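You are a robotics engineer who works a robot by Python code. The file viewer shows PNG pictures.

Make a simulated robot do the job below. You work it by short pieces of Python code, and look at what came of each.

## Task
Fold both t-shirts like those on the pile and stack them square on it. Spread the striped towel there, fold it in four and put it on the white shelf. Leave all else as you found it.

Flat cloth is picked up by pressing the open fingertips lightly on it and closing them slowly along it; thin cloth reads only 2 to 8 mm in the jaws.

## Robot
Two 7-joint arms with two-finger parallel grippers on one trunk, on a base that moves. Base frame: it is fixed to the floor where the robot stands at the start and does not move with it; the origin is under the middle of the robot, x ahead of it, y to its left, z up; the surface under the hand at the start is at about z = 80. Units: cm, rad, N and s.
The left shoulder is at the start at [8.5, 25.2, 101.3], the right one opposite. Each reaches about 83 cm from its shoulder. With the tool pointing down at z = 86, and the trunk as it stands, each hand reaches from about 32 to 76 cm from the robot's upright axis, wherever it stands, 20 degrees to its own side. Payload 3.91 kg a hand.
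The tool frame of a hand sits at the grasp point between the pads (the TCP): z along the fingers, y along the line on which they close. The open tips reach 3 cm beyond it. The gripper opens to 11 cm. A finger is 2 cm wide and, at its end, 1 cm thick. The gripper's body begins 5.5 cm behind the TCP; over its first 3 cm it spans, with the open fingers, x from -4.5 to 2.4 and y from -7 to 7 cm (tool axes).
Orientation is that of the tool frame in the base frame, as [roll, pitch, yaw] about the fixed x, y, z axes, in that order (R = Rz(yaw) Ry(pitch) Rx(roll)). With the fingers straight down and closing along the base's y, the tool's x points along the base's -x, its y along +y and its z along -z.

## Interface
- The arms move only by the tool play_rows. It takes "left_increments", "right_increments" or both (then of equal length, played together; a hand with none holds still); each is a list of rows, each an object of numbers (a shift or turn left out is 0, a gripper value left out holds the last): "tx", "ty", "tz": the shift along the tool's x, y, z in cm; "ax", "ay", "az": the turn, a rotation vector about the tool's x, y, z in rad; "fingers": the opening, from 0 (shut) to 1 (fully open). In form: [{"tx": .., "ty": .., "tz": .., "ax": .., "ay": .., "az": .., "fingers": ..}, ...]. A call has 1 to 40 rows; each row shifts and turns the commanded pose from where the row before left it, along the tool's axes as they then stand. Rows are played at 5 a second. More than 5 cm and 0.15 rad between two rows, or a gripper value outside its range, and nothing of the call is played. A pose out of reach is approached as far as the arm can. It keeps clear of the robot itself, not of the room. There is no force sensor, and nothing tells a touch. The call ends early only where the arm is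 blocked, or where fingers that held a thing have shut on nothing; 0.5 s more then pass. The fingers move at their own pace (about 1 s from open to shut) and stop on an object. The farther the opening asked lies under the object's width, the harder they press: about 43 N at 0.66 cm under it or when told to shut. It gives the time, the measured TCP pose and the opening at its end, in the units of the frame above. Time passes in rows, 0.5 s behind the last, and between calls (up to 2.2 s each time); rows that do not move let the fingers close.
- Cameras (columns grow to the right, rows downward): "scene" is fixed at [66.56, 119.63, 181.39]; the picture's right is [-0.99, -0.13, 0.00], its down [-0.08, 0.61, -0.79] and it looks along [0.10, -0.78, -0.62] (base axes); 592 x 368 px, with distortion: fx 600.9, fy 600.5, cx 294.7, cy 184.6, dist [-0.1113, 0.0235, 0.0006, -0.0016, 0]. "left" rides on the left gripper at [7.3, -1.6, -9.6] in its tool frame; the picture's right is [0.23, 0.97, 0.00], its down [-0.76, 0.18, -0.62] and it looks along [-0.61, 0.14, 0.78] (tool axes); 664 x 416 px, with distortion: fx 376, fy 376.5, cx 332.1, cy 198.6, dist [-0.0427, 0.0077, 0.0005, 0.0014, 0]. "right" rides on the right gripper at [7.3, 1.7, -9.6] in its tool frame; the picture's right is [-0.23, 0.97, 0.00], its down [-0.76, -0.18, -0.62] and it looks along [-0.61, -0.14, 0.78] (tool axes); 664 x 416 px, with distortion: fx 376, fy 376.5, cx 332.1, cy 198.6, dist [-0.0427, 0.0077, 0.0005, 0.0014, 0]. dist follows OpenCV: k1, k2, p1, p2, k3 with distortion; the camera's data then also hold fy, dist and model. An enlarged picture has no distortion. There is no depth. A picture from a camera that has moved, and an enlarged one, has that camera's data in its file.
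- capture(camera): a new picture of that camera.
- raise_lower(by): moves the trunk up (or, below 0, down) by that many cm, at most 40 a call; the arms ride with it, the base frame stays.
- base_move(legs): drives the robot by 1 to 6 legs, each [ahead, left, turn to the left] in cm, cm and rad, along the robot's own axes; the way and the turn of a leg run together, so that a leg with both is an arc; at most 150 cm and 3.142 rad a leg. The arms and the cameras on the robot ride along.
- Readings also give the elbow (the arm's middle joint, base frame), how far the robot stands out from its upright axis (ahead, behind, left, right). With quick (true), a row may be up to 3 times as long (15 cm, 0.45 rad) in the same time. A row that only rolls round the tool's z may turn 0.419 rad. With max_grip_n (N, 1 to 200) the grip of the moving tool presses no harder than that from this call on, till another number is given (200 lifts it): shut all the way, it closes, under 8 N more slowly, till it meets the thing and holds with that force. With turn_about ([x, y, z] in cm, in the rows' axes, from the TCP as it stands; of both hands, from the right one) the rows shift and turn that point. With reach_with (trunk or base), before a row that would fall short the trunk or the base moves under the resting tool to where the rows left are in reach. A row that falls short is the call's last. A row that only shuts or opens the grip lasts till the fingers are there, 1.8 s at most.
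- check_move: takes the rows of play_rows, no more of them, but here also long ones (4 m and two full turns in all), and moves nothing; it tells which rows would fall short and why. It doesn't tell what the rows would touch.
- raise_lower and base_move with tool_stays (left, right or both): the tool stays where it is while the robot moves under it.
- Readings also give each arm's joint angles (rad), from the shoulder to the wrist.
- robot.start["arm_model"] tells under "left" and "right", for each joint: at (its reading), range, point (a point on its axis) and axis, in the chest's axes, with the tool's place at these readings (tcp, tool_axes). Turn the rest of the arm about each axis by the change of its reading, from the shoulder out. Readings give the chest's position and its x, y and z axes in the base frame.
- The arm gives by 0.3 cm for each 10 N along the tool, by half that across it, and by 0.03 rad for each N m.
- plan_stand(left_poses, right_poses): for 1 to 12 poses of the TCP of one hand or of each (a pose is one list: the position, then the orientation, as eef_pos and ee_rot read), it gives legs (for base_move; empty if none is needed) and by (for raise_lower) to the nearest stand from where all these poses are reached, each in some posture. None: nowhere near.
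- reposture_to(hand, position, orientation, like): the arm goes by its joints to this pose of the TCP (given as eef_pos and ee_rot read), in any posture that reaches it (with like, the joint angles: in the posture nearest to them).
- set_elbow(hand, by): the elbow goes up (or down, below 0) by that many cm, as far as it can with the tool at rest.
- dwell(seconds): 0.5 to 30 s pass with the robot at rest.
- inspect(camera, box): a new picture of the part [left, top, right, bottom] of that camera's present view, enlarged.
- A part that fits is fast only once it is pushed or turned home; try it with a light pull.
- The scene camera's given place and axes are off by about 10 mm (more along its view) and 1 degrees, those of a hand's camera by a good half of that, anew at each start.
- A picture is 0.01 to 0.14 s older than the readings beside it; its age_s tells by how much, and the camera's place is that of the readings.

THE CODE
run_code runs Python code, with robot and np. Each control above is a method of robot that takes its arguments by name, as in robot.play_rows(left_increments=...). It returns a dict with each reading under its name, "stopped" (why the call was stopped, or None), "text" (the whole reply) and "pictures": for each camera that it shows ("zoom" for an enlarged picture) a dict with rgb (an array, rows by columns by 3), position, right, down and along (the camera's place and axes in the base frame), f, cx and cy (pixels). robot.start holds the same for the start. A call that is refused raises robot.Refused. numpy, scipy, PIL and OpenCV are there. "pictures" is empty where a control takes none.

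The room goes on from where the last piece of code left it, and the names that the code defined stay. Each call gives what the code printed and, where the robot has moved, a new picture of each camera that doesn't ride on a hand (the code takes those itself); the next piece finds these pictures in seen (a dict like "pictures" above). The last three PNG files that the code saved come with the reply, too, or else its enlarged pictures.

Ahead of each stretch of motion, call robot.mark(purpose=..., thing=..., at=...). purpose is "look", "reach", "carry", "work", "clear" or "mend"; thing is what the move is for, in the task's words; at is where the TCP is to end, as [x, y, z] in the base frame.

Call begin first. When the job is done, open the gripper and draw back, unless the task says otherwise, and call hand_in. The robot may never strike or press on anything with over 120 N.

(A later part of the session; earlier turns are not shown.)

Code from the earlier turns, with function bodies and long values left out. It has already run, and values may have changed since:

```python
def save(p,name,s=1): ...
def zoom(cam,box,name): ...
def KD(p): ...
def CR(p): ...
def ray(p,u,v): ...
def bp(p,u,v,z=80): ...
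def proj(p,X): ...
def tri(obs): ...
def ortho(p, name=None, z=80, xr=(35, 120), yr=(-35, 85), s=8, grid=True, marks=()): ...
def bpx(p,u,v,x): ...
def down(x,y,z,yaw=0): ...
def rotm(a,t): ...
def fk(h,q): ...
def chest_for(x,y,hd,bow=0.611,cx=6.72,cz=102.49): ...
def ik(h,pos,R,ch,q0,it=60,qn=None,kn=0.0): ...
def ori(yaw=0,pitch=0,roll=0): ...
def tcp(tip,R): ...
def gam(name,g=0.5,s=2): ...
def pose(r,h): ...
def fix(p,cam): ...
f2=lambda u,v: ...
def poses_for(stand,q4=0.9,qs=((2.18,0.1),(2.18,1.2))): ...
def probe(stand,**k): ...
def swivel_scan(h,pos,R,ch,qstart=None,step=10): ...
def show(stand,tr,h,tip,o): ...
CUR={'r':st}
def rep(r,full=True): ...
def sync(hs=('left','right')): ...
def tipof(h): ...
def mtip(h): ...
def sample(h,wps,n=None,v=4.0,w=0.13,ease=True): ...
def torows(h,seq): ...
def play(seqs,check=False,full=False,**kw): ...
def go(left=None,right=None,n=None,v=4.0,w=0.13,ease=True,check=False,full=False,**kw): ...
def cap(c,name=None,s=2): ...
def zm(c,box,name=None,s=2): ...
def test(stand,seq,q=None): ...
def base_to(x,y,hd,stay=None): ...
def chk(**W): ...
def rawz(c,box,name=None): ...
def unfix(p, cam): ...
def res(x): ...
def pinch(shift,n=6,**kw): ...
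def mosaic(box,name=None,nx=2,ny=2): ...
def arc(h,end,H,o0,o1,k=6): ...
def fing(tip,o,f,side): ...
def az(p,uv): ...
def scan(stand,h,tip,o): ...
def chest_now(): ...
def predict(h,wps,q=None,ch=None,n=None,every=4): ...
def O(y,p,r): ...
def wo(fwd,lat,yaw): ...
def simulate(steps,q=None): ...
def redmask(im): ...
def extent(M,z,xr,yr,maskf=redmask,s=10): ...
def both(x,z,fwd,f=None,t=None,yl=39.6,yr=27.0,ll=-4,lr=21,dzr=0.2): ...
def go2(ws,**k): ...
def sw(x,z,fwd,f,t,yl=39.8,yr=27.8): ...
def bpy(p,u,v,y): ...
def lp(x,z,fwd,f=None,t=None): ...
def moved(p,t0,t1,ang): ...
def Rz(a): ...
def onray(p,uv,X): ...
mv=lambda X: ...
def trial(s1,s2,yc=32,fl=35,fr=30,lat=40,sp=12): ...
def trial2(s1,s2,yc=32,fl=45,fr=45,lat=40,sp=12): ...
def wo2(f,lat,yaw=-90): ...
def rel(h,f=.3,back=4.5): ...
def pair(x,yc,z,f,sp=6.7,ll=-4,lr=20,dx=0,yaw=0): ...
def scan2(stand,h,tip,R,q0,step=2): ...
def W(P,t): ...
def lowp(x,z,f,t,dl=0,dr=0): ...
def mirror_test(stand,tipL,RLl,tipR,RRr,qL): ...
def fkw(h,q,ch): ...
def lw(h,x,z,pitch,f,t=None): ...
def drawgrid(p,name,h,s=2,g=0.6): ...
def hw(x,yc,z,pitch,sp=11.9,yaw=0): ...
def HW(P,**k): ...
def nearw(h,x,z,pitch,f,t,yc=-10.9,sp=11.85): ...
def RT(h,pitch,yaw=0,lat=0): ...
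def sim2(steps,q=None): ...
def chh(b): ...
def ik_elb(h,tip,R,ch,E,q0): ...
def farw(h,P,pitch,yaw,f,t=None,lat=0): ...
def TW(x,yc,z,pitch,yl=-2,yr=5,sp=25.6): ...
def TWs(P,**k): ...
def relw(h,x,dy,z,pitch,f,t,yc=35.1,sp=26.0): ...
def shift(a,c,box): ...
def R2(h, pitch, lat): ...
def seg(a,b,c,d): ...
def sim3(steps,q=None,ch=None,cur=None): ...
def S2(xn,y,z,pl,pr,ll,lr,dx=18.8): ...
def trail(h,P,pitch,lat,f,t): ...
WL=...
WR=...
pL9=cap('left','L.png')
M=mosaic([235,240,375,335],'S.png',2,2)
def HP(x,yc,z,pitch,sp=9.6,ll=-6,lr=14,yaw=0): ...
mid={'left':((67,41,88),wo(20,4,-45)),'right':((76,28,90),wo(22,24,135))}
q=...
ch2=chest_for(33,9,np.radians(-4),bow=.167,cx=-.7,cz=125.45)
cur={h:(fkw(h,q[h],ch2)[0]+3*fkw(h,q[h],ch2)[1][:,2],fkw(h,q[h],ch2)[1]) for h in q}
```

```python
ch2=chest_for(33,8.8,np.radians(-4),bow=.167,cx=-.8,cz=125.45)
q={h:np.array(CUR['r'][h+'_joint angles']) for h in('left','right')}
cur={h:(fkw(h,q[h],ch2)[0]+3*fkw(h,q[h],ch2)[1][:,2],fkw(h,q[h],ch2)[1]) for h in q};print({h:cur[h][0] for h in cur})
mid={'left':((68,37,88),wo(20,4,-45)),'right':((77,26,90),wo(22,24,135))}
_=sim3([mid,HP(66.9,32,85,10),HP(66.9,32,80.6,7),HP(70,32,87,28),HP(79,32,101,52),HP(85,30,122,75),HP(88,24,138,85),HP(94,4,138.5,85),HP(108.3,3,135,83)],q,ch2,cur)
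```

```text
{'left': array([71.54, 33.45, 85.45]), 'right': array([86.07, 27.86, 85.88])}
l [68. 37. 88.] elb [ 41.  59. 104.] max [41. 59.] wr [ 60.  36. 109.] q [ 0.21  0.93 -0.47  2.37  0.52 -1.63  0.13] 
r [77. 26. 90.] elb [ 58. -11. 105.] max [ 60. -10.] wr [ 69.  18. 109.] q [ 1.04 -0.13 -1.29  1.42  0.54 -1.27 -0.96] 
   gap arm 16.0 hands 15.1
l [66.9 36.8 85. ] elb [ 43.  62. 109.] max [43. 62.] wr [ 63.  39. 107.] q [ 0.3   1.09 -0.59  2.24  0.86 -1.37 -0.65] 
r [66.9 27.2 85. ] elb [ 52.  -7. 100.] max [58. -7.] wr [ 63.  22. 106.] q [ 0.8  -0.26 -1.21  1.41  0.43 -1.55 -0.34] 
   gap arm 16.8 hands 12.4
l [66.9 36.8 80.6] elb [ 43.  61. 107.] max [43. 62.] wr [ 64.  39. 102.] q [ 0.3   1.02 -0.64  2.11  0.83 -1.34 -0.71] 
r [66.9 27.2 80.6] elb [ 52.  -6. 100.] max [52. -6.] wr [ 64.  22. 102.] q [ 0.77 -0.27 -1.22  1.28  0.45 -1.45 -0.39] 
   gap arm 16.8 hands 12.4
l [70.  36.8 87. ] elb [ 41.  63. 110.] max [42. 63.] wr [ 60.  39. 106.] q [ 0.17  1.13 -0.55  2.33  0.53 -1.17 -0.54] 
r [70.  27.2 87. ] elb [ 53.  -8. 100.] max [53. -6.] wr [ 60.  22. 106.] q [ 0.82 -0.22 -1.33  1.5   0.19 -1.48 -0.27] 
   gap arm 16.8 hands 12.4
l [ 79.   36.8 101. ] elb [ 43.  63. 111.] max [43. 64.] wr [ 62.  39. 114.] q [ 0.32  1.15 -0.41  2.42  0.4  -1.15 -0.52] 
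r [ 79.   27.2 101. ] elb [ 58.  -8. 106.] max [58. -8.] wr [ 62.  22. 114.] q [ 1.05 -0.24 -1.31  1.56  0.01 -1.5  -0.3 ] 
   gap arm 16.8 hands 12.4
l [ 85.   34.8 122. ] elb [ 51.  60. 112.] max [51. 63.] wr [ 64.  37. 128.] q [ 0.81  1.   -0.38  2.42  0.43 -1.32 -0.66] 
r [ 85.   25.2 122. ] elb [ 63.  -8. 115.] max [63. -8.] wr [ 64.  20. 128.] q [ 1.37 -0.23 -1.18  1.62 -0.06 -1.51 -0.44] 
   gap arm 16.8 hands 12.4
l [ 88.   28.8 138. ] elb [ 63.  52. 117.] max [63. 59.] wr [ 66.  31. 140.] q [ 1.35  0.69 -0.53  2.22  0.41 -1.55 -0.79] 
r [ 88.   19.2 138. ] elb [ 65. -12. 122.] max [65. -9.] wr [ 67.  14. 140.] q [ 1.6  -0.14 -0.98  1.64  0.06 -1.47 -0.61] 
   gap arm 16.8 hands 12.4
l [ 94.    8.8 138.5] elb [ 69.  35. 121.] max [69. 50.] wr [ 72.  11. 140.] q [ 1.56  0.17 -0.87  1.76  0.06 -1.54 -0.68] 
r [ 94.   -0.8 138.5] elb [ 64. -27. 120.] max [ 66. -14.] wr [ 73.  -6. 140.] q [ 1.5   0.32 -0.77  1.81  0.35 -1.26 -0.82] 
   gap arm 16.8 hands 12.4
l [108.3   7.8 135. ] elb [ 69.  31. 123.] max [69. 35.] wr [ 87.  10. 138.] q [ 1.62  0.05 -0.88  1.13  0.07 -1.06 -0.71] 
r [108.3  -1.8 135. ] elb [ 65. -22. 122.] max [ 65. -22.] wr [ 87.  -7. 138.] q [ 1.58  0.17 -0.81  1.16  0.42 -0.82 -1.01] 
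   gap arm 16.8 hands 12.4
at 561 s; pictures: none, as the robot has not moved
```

```python
robot.mark(purpose='reach',thing='striped towel',at=[66,32,87])
r=robot.set_elbow(hand='left',by=-4.2);rep(r);sync(('left',))
OP=4.4/11
T=HP(67,32,84.8,14)
WL=[((67.5,41,88),wo(24,5,-45),OP),T['left']+(OP,)]
WR=[((77,27.5,90),wo(24,24,135),OP),T['right']+(OP,)]
q,cur=sim3([{'left':WL[i],'right':WR[i]} for i in range(2)]+[HP(66.7,32,80.6,7),HP(70,32,87,30),HP(79,32,101,55),HP(85,30,122,78),HP(88,24,138,85),HP(92,11,138.5,85)])
t=go(left=WL,right=WR,n=16,check=True)
```

```text
l tcp [66.95, 42.62, 88.03] open 2.79 elb [32.71, 51.19, 93.21] q [0.075, 0.335, -0.361, 2.246, -0.209, -1.698, 0.304]
r tcp [81.73, 37.55, 87.99] open 3.06 elb [59.73, 0.3, 107.19] q [1.141, -0.192, -1.494, 1.019, 0.469, -0.74, -1.473]
t 562.4 base [31.86, 16.16, 0.007] chest [31.02, 16.01, 125.44] [0.9858, 0.0051, -0.1676] out [53.0, 28.0, 42.0, 32.0] [-50.4, 1.0]
l [67.5 41.  88. ] elb [37. 57. 96.] max [37. 57.] wr [ 59.  39. 108.] q [ 0.2   0.54 -0.41  2.33  0.23 -1.78 -0.18] 
r [77.  27.5 90. ] elb [ 59. -10. 104.] max [60. -1.] wr [ 68.  19. 108.] q [ 1.01  0.11 -1.25  1.64  0.52 -1.3  -0.92] 
   gap arm 16.3 hands 15.3
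l [67.  36.8 84.8] elb [40. 60. 99.] max [40. 60.] wr [ 62.  39. 106.] q [ 0.36  0.65 -0.59  2.19  0.57 -1.65 -0.77] 
r [67.  27.2 84.8] elb [53. -7. 98.] max [58. -7.] wr [ 62.  22. 106.] q [ 0.76  0.01 -1.17  1.71  0.41 -1.59 -0.32] 
   gap arm 16.8 hands 12.4
l [66.7 36.8 80.6] elb [41. 59. 98.] max [41. 60.] wr [ 64.  39. 102.] q [ 0.37  0.61 -0.61  2.04  0.62 -1.63 -0.81] 
r [66.7 27.2 80.6] elb [52. -6. 98.] max [52. -6.] wr [ 64.  22. 102.] q [ 0.73 -0.01 -1.14  1.56  0.49 -1.52 -0.38] 
   gap arm 16.9 hands 12.4
l [70.  36.8 87. ] elb [39. 61. 99.] max [41. 61.] wr [ 59.  39. 106.] q [ 0.29  0.69 -0.59  2.27  0.34 -1.46 -0.75] 
r [70.  27.2 87. ] elb [53. -8. 98.] max [53. -6.] wr [ 59.  22. 105.] q [ 0.78  0.04 -1.26  1.77  0.17 -1.53 -0.28] 
   gap arm 16.8 hands 12.4
l [ 79.   36.8 101. ] elb [ 43.  60. 100.] max [43. 61.] wr [ 61.  39. 114.] q [ 0.48  0.66 -0.53  2.34  0.19 -1.38 -0.78] 
r [ 79.   27.2 101. ] elb [ 58.  -7. 103.] max [58. -7.] wr [ 62.  22. 113.] q [ 1.    0.03 -1.26  1.83 -0.03 -1.54 -0.33] 
   gap arm 16.8 hands 12.4
l [ 85.   34.8 122. ] elb [ 54.  57. 105.] max [54. 60.] wr [ 64.  37. 127.] q [ 0.89  0.53 -0.51  2.32  0.15 -1.45 -0.87] 
r [ 85.   25.2 122. ] elb [ 64.  -8. 112.] max [64. -7.] wr [ 64.  20. 126.] q [ 1.31  0.04 -1.13  1.89 -0.07 -1.54 -0.47] 
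   gap arm 16.8 hands 12.4
l [ 88.   28.8 138. ] elb [ 64.  49. 115.] max [64. 56.] wr [ 66.  31. 140.] q [ 1.35  0.28 -0.57  2.07  0.15 -1.6  -0.94] 
r [ 88.   19.2 138. ] elb [ 66. -10. 121.] max [66. -8.] wr [ 67.  14. 140.] q [ 1.56  0.11 -0.9   1.85  0.14 -1.51 -0.66] 
   gap arm 16.8 hands 12.4
l [ 92.   15.8 138.5] elb [ 66.  39. 118.] max [66. 48.] wr [ 70.  18. 140.] q [ 1.47 -0.   -0.75  1.71 -0.05 -1.51 -0.83] 
r [ 92.    6.2 138.5] elb [ 64. -21. 119.] max [ 66. -12.] wr [ 71.   1. 140.] q [ 1.48  0.42 -0.74  1.91  0.35 -1.33 -0.8 ] 
   gap arm 16.8 hands 12.4
check: every row is in reach
at 562 s; pictures: scene
```

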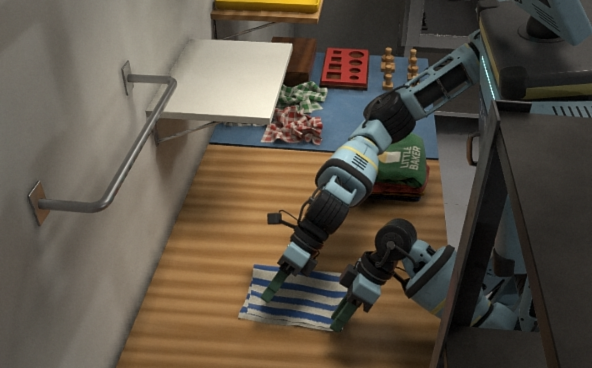

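```python
r=robot.set_elbow(hand='left',by=-1.3);rep(r);sync(('left',))
q,cur=sim3([{'left':WL[i],'right':WR[i]} for i in range(2)])
if fkw('left',q['left'],chest_now())[2][3][1]<58.5:
    r=go(left=WL,right=WR,n=16,full=True)
    pL9=cap('left','L.png');pR9=cap('right','R.png');gam('L.png',.7,1);gam('R.png',.7,1)
    M=mosaic([235,240,375,335],'S.png',2,2)
```

```text
l tcp [67.0, 42.63, 88.02] open 2.79 elb [30.99, 46.19, 92.09] q [0.023, 0.171, -0.25, 2.244, -0.298, -1.651, 0.126]
r tcp [81.77, 37.55, 88.0] open 3.06 elb [59.79, 0.28, 107.3] q [1.141, -0.192, -1.494, 1.019, 0.469, -0.74, -1.473]
t 563.4 base [31.86, 16.17, 0.007] chest [31.03, 16.02, 125.45] [0.9859, 0.0051, -0.1674] out [53.0, 28.0, 37.0, 32.0] [-50.4, 1.0]
l [67.5 41.  88. ] elb [35. 53. 94.] max [35. 53.] wr [ 59.  39. 108.] q [ 0.14  0.38 -0.3   2.33  0.13 -1.81 -0.36] 
r [77.  27.5 90. ] elb [ 59. -10. 104.] max [60. -1.] wr [ 68.  19. 108.] q [ 1.01  0.11 -1.25  1.64  0.52 -1.3  -0.92] 
   gap arm 16.3 hands 15.3
l [67.  36.8 84.8] elb [39. 57. 96.] max [39. 57.] wr [ 62.  39. 106.] q [ 0.27  0.53 -0.46  2.19  0.49 -1.72 -0.89] 
r [67.  27.2 84.8] elb [53. -7. 98.] max [58. -7.] wr [ 62.  22. 106.] q [ 0.75  0.01 -1.17  1.71  0.41 -1.59 -0.32] 
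   gap arm 16.8 hands 12.4
l tcp [66.22, 37.01, 87.63] open 4.4 elb [38.58, 56.99, 96.19] q [0.276, 0.532, -0.463, 2.192, 0.496, -1.724, -0.887]
r tcp [66.29, 26.58, 87.61] open 4.44 elb [52.71, -6.6, 98.1] q [0.761, 0.009, -1.178, 1.705, 0.41, -1.592, -0.312]
t 567.0 base [31.86, 16.16, 0.007] chest [31.04, 16.01, 125.44] [0.9858, 0.0051, -0.1677] out [39.0, 28.0, 49.0, 32.0] [-50.4, 1.0]
  dev left [-0.06 -0.1  -0.06]
at 567 s; pictures: scene, L.png, R.png, S.png
```

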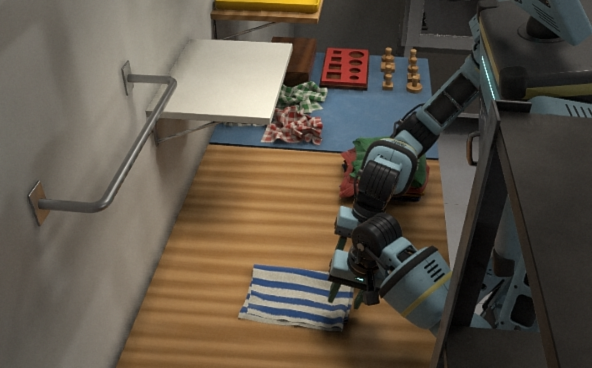

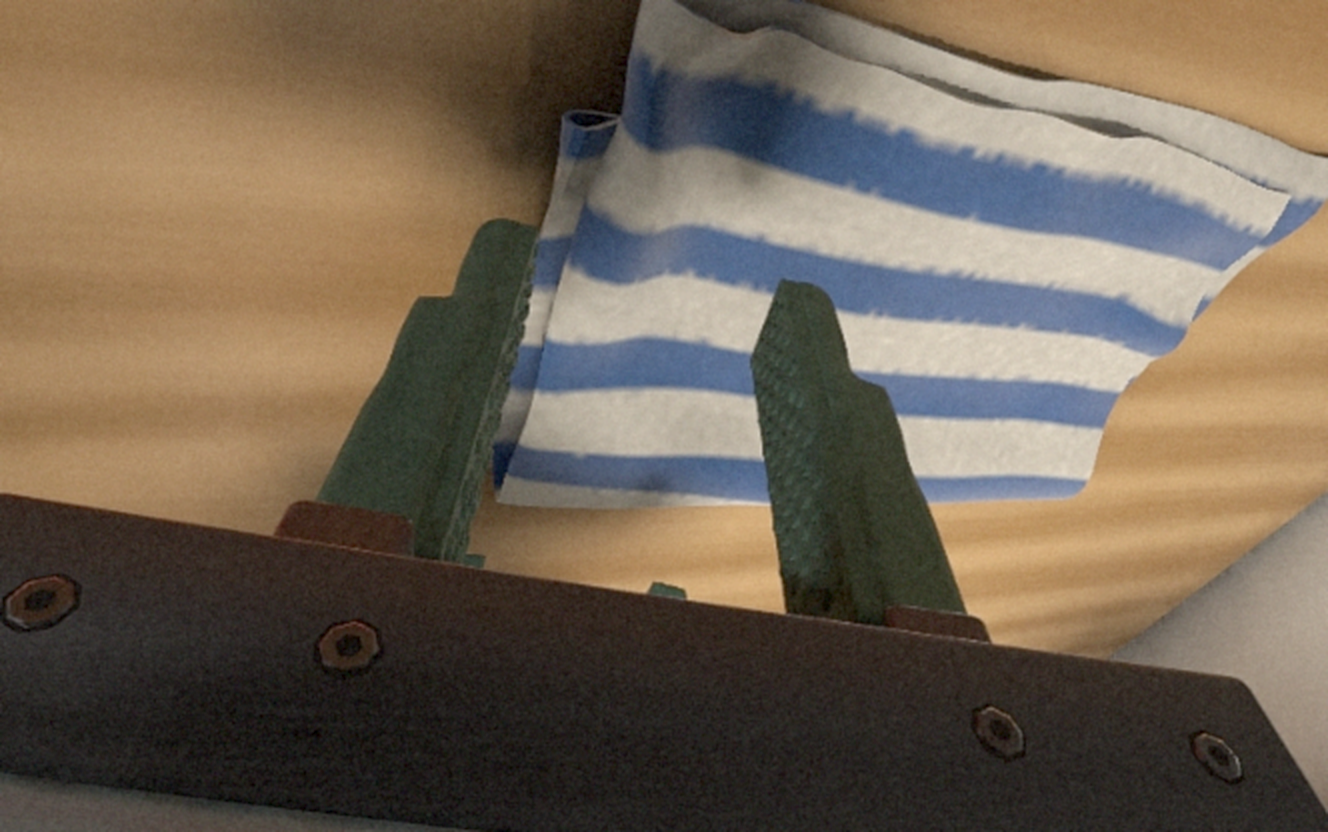

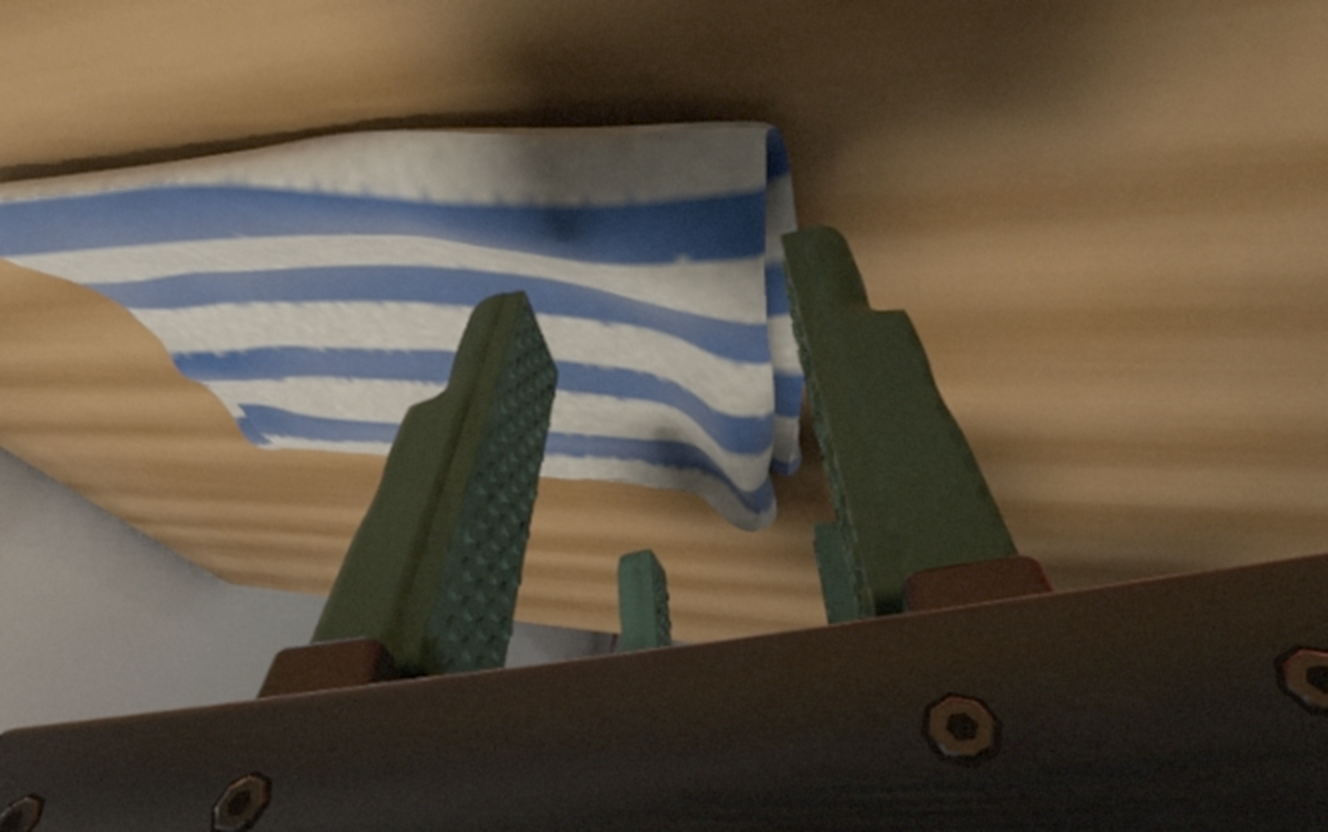

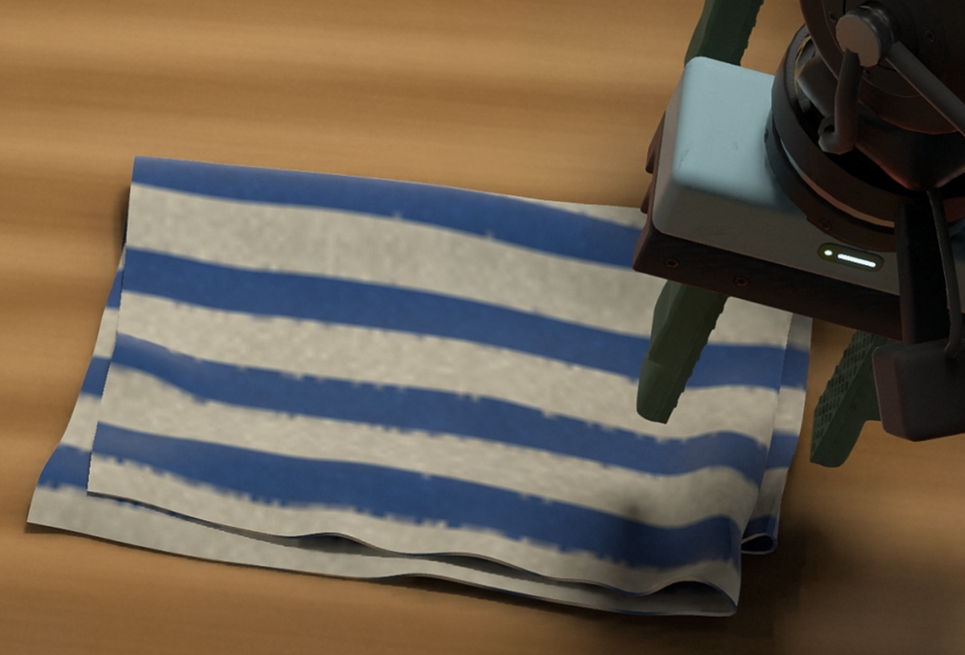

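```python
import inspect as _ins
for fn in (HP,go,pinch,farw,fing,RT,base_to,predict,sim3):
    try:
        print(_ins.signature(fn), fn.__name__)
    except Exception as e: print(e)
print(tipof('left'),tipof('right'))
pL=cap('left','L10'); pR=cap('right','R10')
```

```text
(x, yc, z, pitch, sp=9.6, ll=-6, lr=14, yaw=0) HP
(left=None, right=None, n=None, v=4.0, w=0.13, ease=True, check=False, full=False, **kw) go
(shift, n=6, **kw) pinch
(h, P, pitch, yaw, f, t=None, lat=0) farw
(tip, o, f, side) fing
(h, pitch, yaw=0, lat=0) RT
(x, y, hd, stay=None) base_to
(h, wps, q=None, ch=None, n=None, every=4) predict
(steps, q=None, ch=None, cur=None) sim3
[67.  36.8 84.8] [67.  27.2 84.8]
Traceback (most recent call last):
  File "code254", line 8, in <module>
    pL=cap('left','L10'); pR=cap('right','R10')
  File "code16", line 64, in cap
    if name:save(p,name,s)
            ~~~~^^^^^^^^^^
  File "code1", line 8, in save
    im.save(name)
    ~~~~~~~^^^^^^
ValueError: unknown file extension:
at 567 s; pictures: none, as the robot has not moved
```

```python
pL=cap('left','L10.png'); pR=cap('right','R10.png')
M=mosaic([235,240,375,335],'M10.png',2,2)
```

```text
at 567 s; pictures: L10.png, R10.png, M10.png
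```

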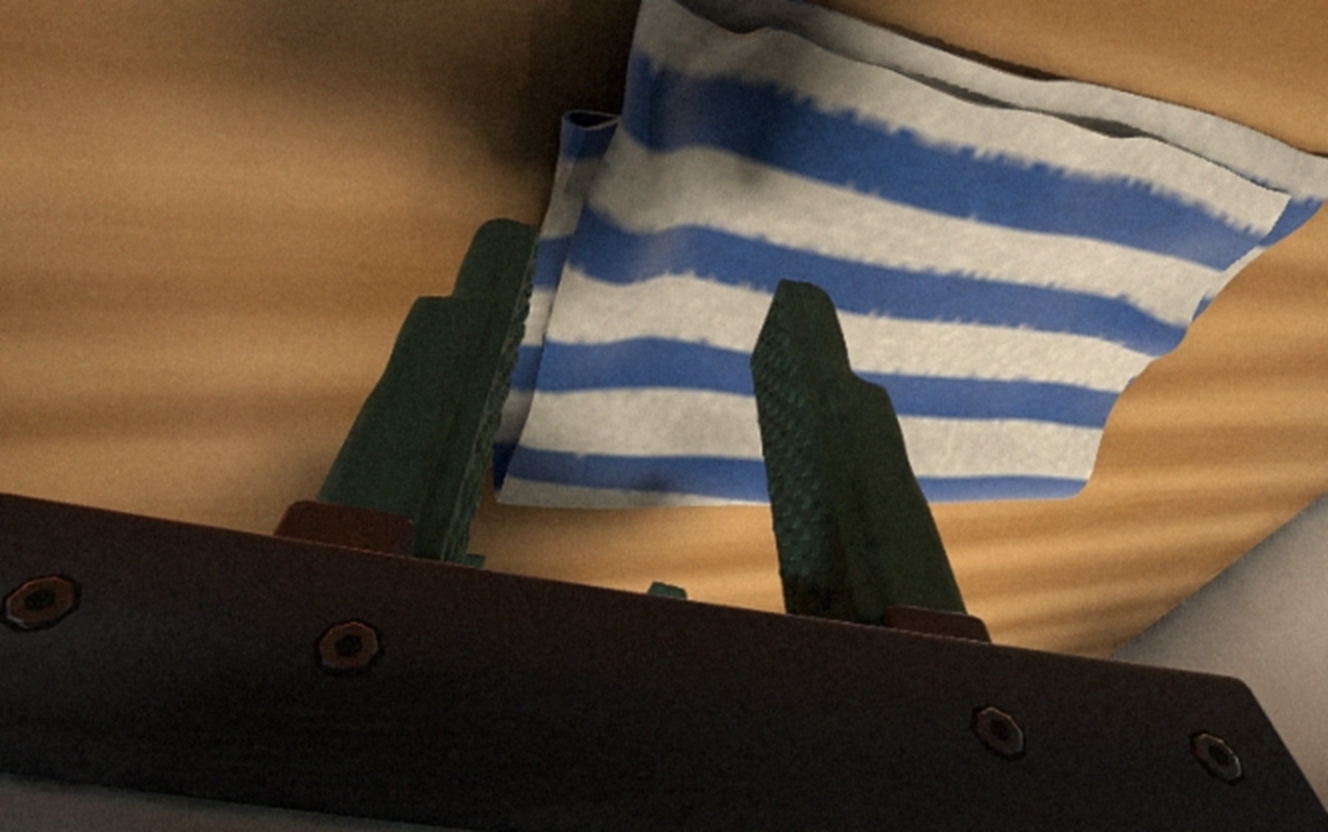

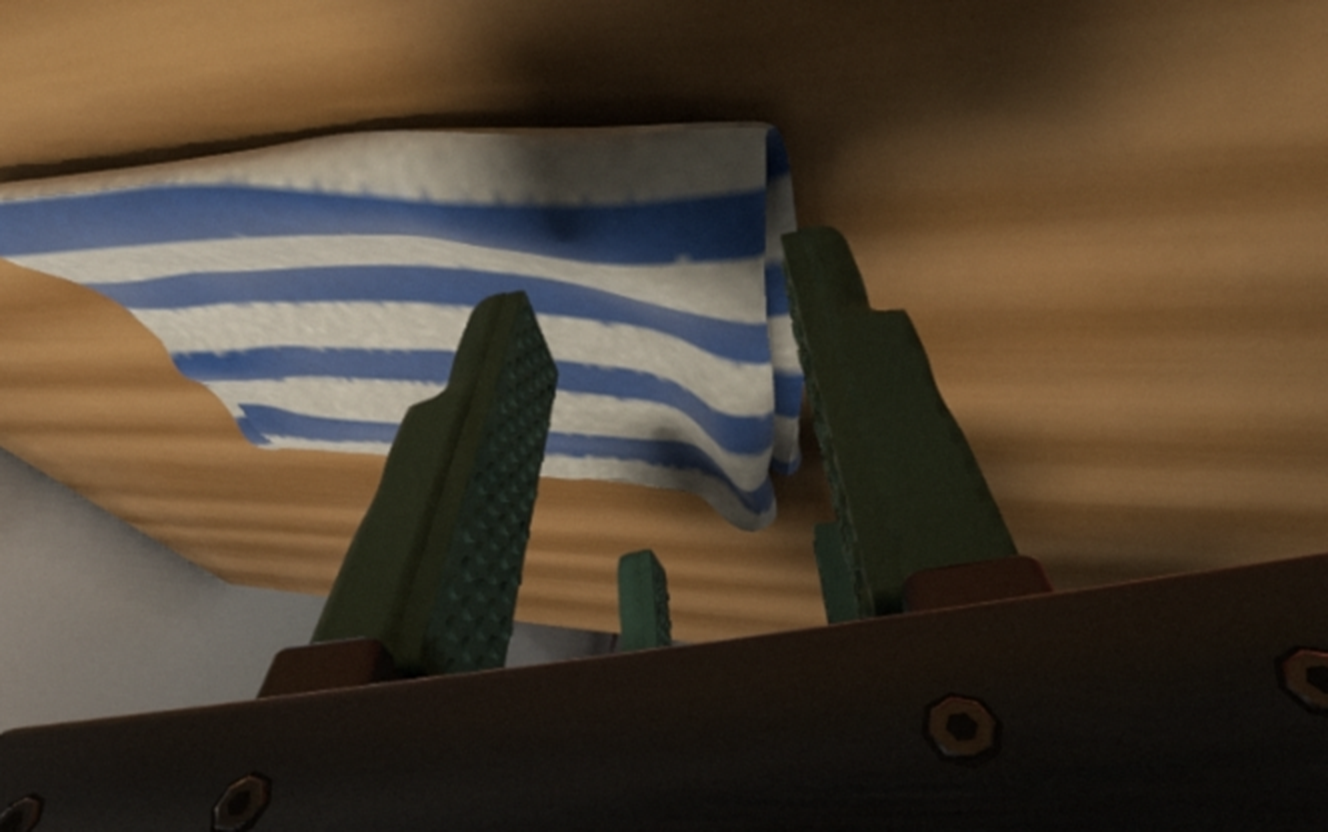

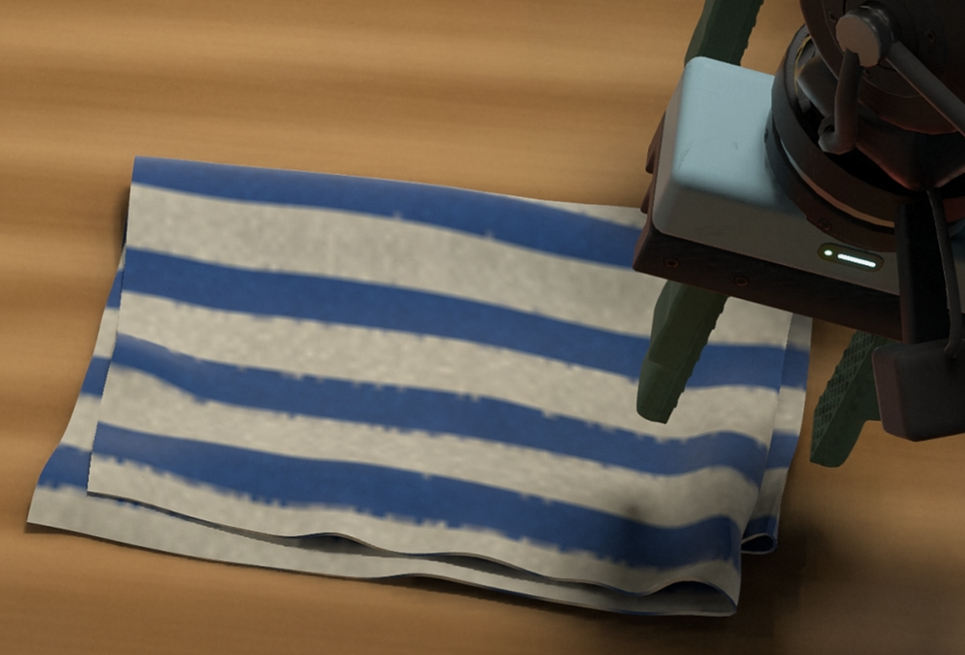

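```python
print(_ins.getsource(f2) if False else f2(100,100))
for nm,pts,z in (('Lbot',[(562,115),(548,200),(535,260),(510,390),(495,470)],80.5),('Ltop',[(640,10),(620,120),(575,240),(545,345),(500,490)],81.2)):
    print(nm,[np.round(bp(pL,*f2(u,v),z)[:2],1).tolist() for u,v in pts])
for nm,pts,z in (('Rbot',[(790,160),(795,225),(800,400),(798,465)],80.5),('Rtop',[(767,130),(767,300),(772,450),(775,510)],81.2)):
    print(nm,[np.round(bp(pR,*f2(u,v),z)[:2],1).tolist() for u,v in pts])
for h in ('left','right'):
    t,R=HP(66.5,32,80.6,7)[h]
    print(h,np.round(R,2))
    for s in (1,-1):
        print(s,np.round(fing(t,R,0.4,s),2))
rep(CUR['r'])
```

```text
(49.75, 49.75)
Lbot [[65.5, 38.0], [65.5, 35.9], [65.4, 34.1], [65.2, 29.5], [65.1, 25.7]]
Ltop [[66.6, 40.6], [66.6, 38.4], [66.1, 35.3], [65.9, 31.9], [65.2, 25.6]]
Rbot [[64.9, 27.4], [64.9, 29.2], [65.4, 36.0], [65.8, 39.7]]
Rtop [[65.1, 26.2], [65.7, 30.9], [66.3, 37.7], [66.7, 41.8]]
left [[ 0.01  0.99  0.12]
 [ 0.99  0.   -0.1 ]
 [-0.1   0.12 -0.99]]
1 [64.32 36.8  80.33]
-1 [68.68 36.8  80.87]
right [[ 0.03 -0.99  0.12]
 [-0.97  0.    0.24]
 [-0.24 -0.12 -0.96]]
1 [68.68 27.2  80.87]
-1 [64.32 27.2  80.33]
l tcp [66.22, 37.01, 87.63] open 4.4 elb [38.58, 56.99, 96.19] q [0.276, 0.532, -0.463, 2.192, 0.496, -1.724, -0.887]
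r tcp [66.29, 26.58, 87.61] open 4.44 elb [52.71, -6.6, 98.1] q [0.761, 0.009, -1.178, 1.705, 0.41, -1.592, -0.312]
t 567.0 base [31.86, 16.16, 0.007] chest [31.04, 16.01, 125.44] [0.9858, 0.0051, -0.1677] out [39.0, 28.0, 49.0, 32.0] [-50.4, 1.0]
at 567 s; pictures: none, as the robot has not moved
```

```python
def HPd(x,yc,z,pitch,dxl=0.0,**kw):
    d=HP(x,yc,z,pitch,**kw)
    d['left']=(np.array(d['left'][0],float)+[dxl,0,0],d['left'][1])
    return d
a=HPd(66.4,32,82.3,8,0.55); b=HPd(66.4,32,80.55,7,0.55)
print(sim3([a,b]))
```

```text
l [67.  36.8 82.3] elb [40. 56. 96.] max [40. 57.] wr [ 64.  39. 104.] q [ 0.31  0.51 -0.47  2.08  0.55 -1.74 -0.91] 
r [66.4 27.2 82.3] elb [52. -6. 98.] max [53. -6.] wr [ 63.  22. 103.] q [ 0.74 -0.   -1.15  1.62  0.49 -1.56 -0.35] 
   gap arm 16.8 hands 12.4
l [67.  36.8 80.6] elb [39. 56. 96.] max [39. 56.] wr [ 64.  39. 102.] q [ 0.3   0.5  -0.48  2.03  0.54 -1.7  -0.93] 
r [66.4 27.2 80.6] elb [52. -6. 98.] max [52. -6.] wr [ 64.  22. 102.] q [ 0.73 -0.   -1.15  1.57  0.49 -1.52 -0.37] 
   gap arm 16.8 hands 12.4
({'left': array([ 0.3 ,  0.5 , -0.48,  2.03,  0.54, -1.7 , -0.93]), 'right': array([ 0.73, -0.  , -1.15,  1.57,  0.49, -1.52, -0.37])}, {'left': (array([66.95, 36.8 , 80.55]), array([[ 0.01,  0.99,  0.12],
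       [ 0.99,  0.  , -0.1 ],
       [-0.1 ,  0.12, -0.99]])), 'right': (array([66.4 , 27.2 , 80.55]), array([[ 0.03, -0.99,  0.12],
       [-0.97,  0.  ,  0.24],
       [-0.24, -0.12, -0.96]]))})
at 567 s; pictures: none, as the robot has not moved
```

```python
robot.mark(purpose='reach',thing='striped towel',at=[66.3,32,83.5])
r=go(left=[a['left']+(None,),b['left']+(None,)],right=[a['right']+(None,),b['right']+(None,)],n=6)
rep(CUR['r']); print(mtip('left'),mtip('right'))
pL=cap('left','L11.png'); pR=cap('right','R11.png')
M=mosaic([235,240,375,335],'M11.png',2,2)
```

```text
l tcp [66.51, 37.0, 83.43] open 4.4 elb [39.1, 55.81, 95.69] 
r tcp [66.07, 26.6, 83.56] open 4.44 elb [51.89, -6.2, 97.71] 
  dev left [-0.08 -0.11 -0.08]
  dev right [0.02 0.13 0.12]
l tcp [66.51, 37.0, 83.43] open 4.4 elb [39.1, 55.81, 95.69] q [0.29, 0.492, -0.478, 2.03, 0.531, -1.703, -0.937]
r tcp [66.07, 26.6, 83.56] open 4.44 elb [51.89, -6.2, 97.71] q [0.73, -0.005, -1.154, 1.571, 0.492, -1.52, -0.367]
t 568.6 base [31.86, 16.16, 0.007] chest [30.98, 16.0, 125.47] [0.9861, 0.0051, -0.166] out [40.0, 28.0, 48.0, 32.0] [-50.4, 1.0]
[66.88 36.68 80.47] [66.43 27.33 80.67]
at 569 s; pictures: scene, L11.png, R11.png, M11.png
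```

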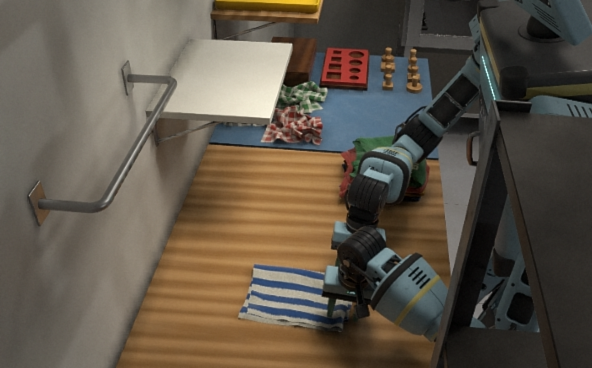

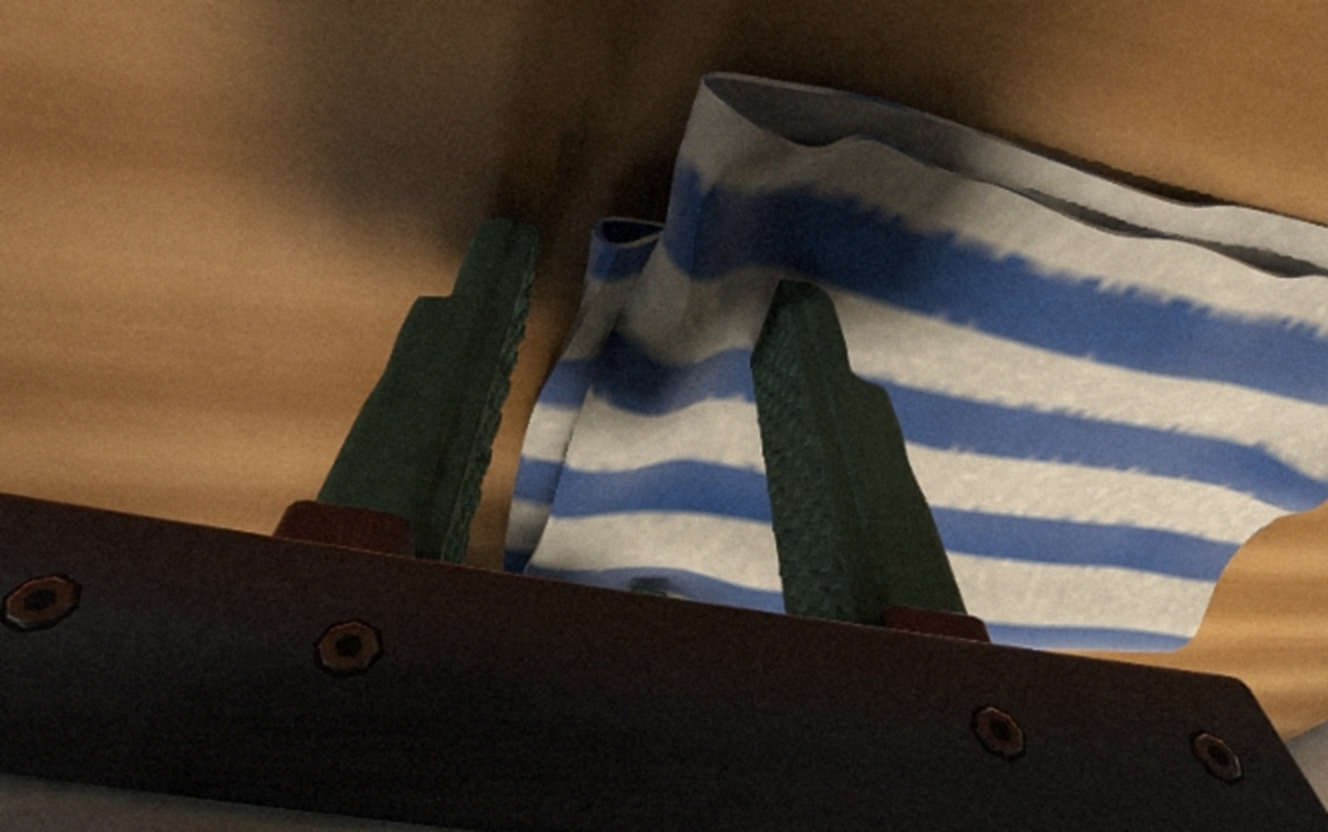

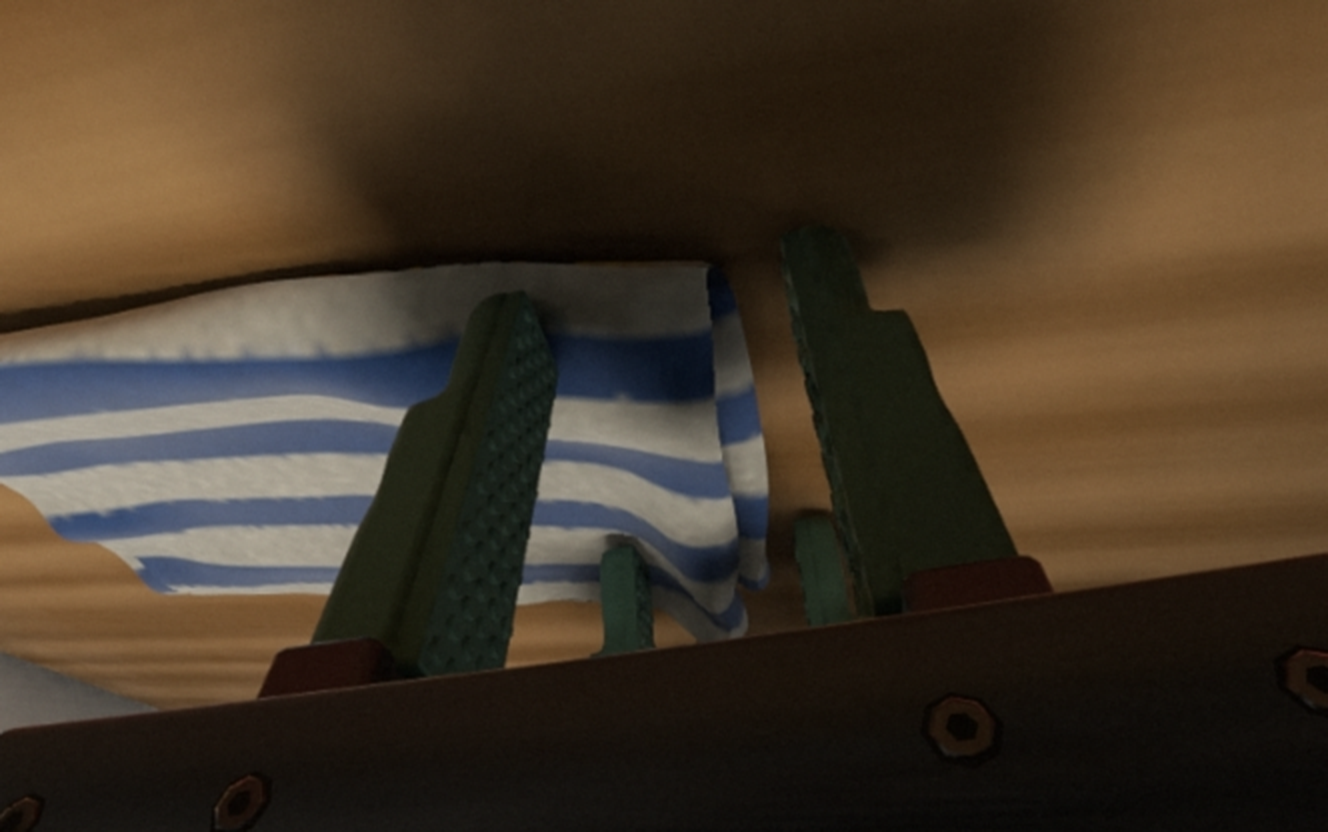

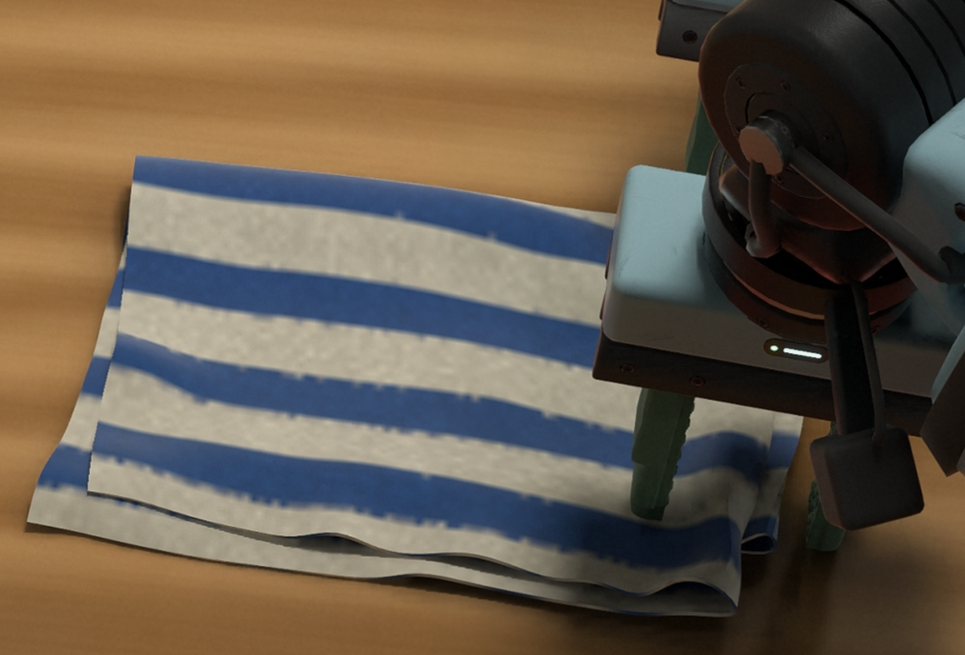

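```python
robot.mark(purpose='reach',thing='striped towel',at=[67.9,32,83.4])
c=HPd(66.5,32,80.38,2.5,0.6)
c['left']=(c['left'][0]+[0,0,-0.05],c['left'][1])
r=go(left=[c['left']+(None,)],right=[c['right']+(None,)],n=2)
print(mtip('left'),mtip('right'))
r=pinch({'left':np.array([1.2,0,0.05]),'right':np.array([1.2,0,0.05])},n=7)
rep(CUR['r']); print(mtip('left'),mtip('right'))
pL=cap('left','L12.png'); pR=cap('right','R12.png')
M=mosaic([235,240,375,335],'M12.png',2,2)
```

```text
l tcp [66.91, 37.0, 83.36] open 4.4 elb [40.6, 55.21, 95.8] 
r tcp [66.3, 26.57, 83.41] open 4.44 elb [52.2, -5.58, 98.01] 
  dev left [-0.06 -0.11  0.05]
  dev right [-0.07  0.1   0.12]
[67.04 36.68 80.38] [66.43 27.3  80.5 ]
l tcp [68.09, 37.02, 83.54] open 0.64 elb [41.61, 54.89, 95.89] 
r tcp [67.48, 26.57, 83.34] open 0.22 elb [52.81, -5.41, 98.39] 
  dev left [-0.08 -0.09  0.18]
  dev right [-0.09  0.1   0.  ]
l tcp [68.09, 37.02, 83.54] open 0.64 elb [41.61, 54.89, 95.89] q [0.374, 0.463, -0.482, 1.934, 0.593, -1.772, -0.956]
r tcp [67.48, 26.57, 83.34] open 0.22 elb [52.81, -5.41, 98.39] q [0.761, -0.031, -1.11, 1.477, 0.578, -1.524, -0.424]
t 576.5 base [31.86, 16.16, 0.007] chest [30.95, 15.99, 125.46] [0.9861, 0.0051, -0.1661] out [42.0, 28.0, 47.0, 32.0] [-50.4, 1.0]
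[68.22 36.7  80.56] [67.62 27.29 80.43]
at 577 s; pictures: scene, L12.png, R12.png, M12.png
```

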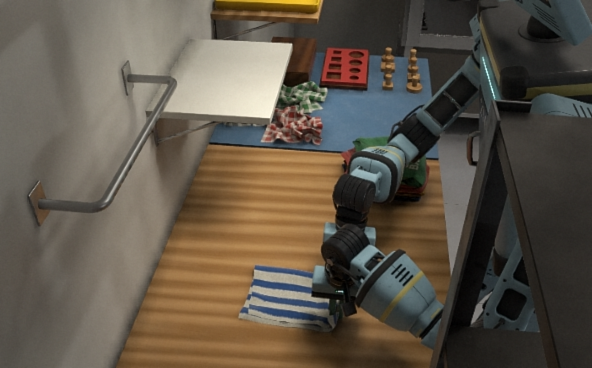

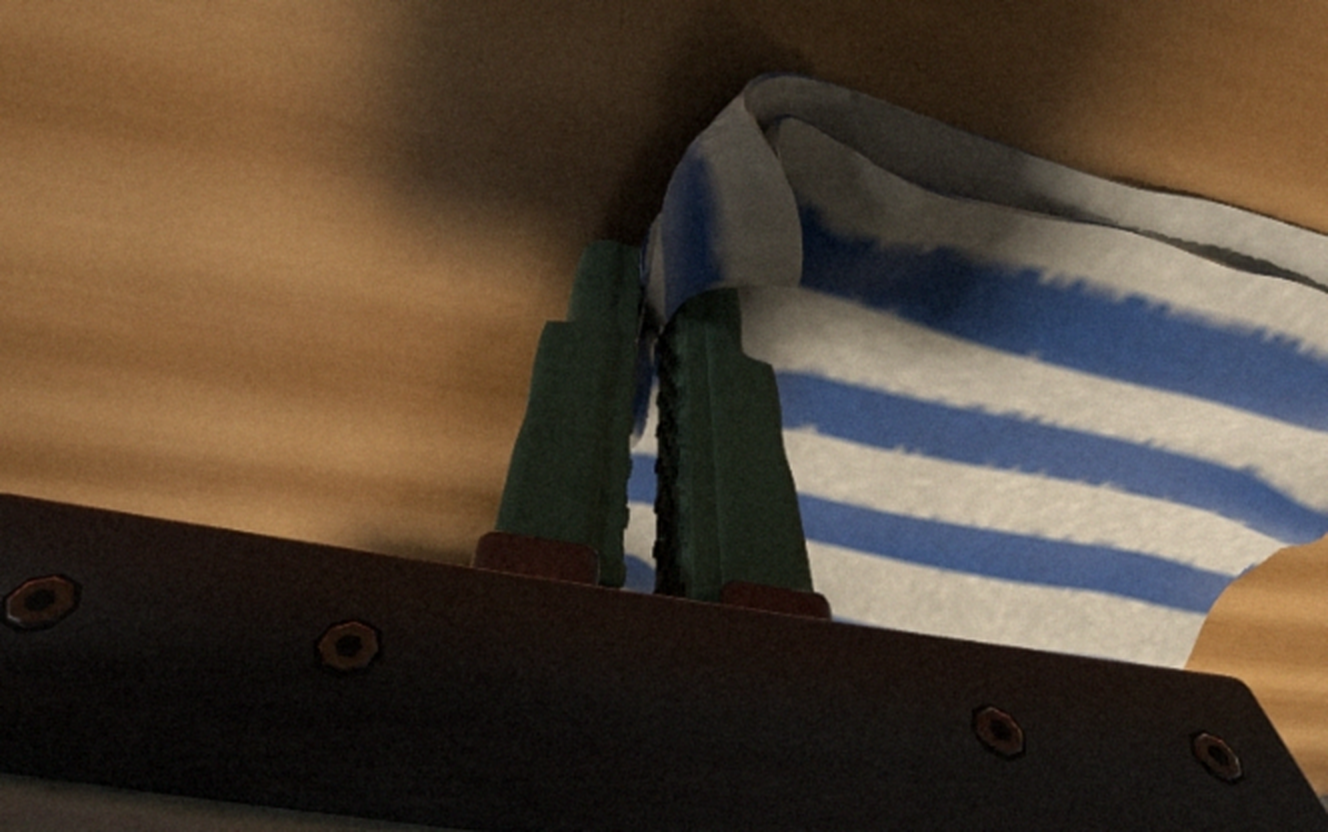

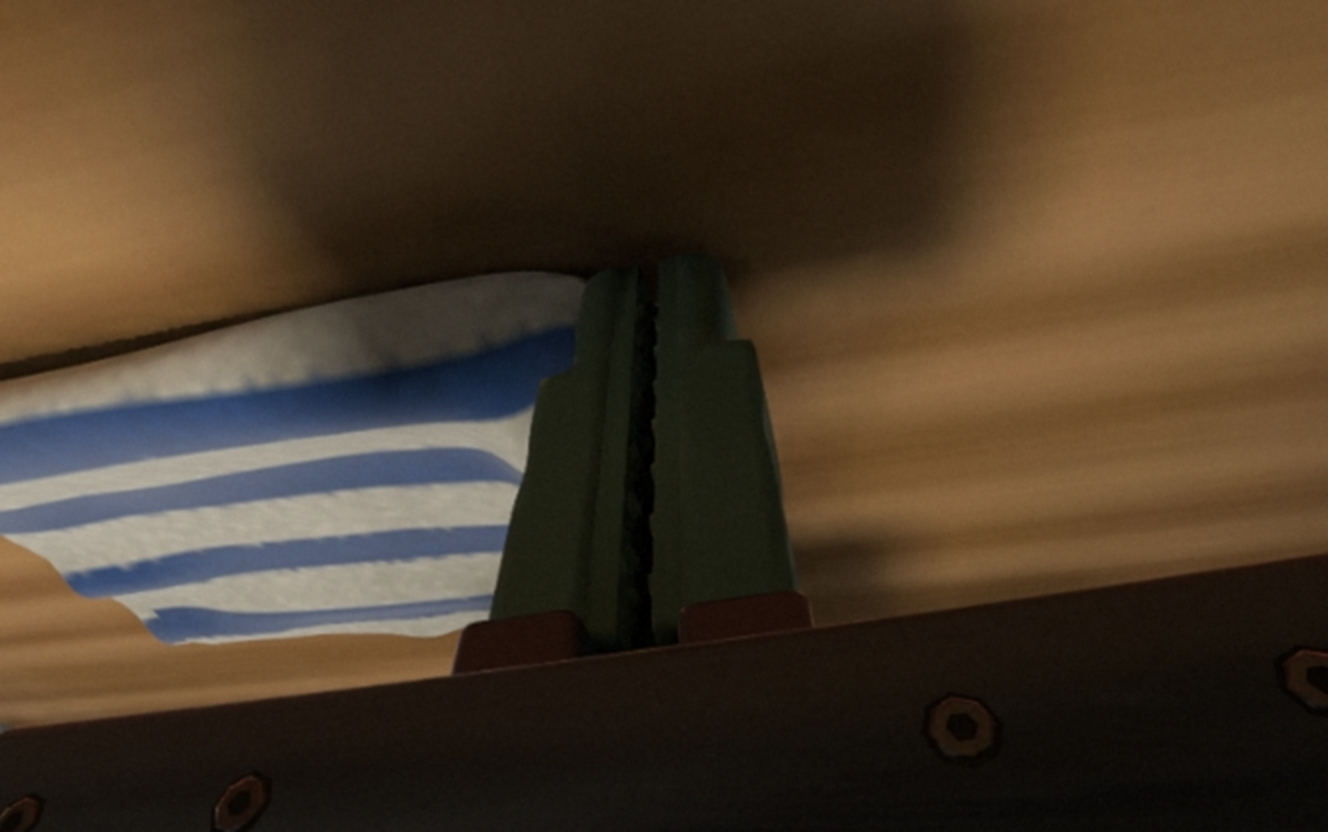

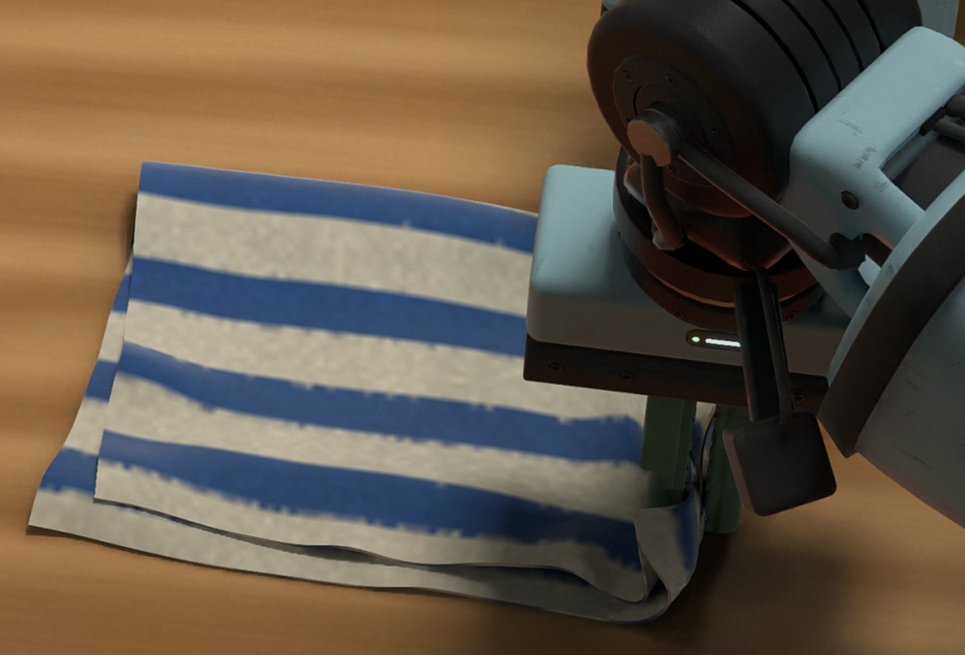

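```python
z1=zm('right',[250,100,400,260],'zR.png',1)
gam('zR.png',0.5,1)
z2=zm('left',[260,20,460,260],'zL.png',1)
gam('zL.png',0.6,1)
z3=zm('scene',[315,285,365,335],'zS.png',1)
```

```text
at 577 s; pictures: zR.png, zL.png, zS.png
```

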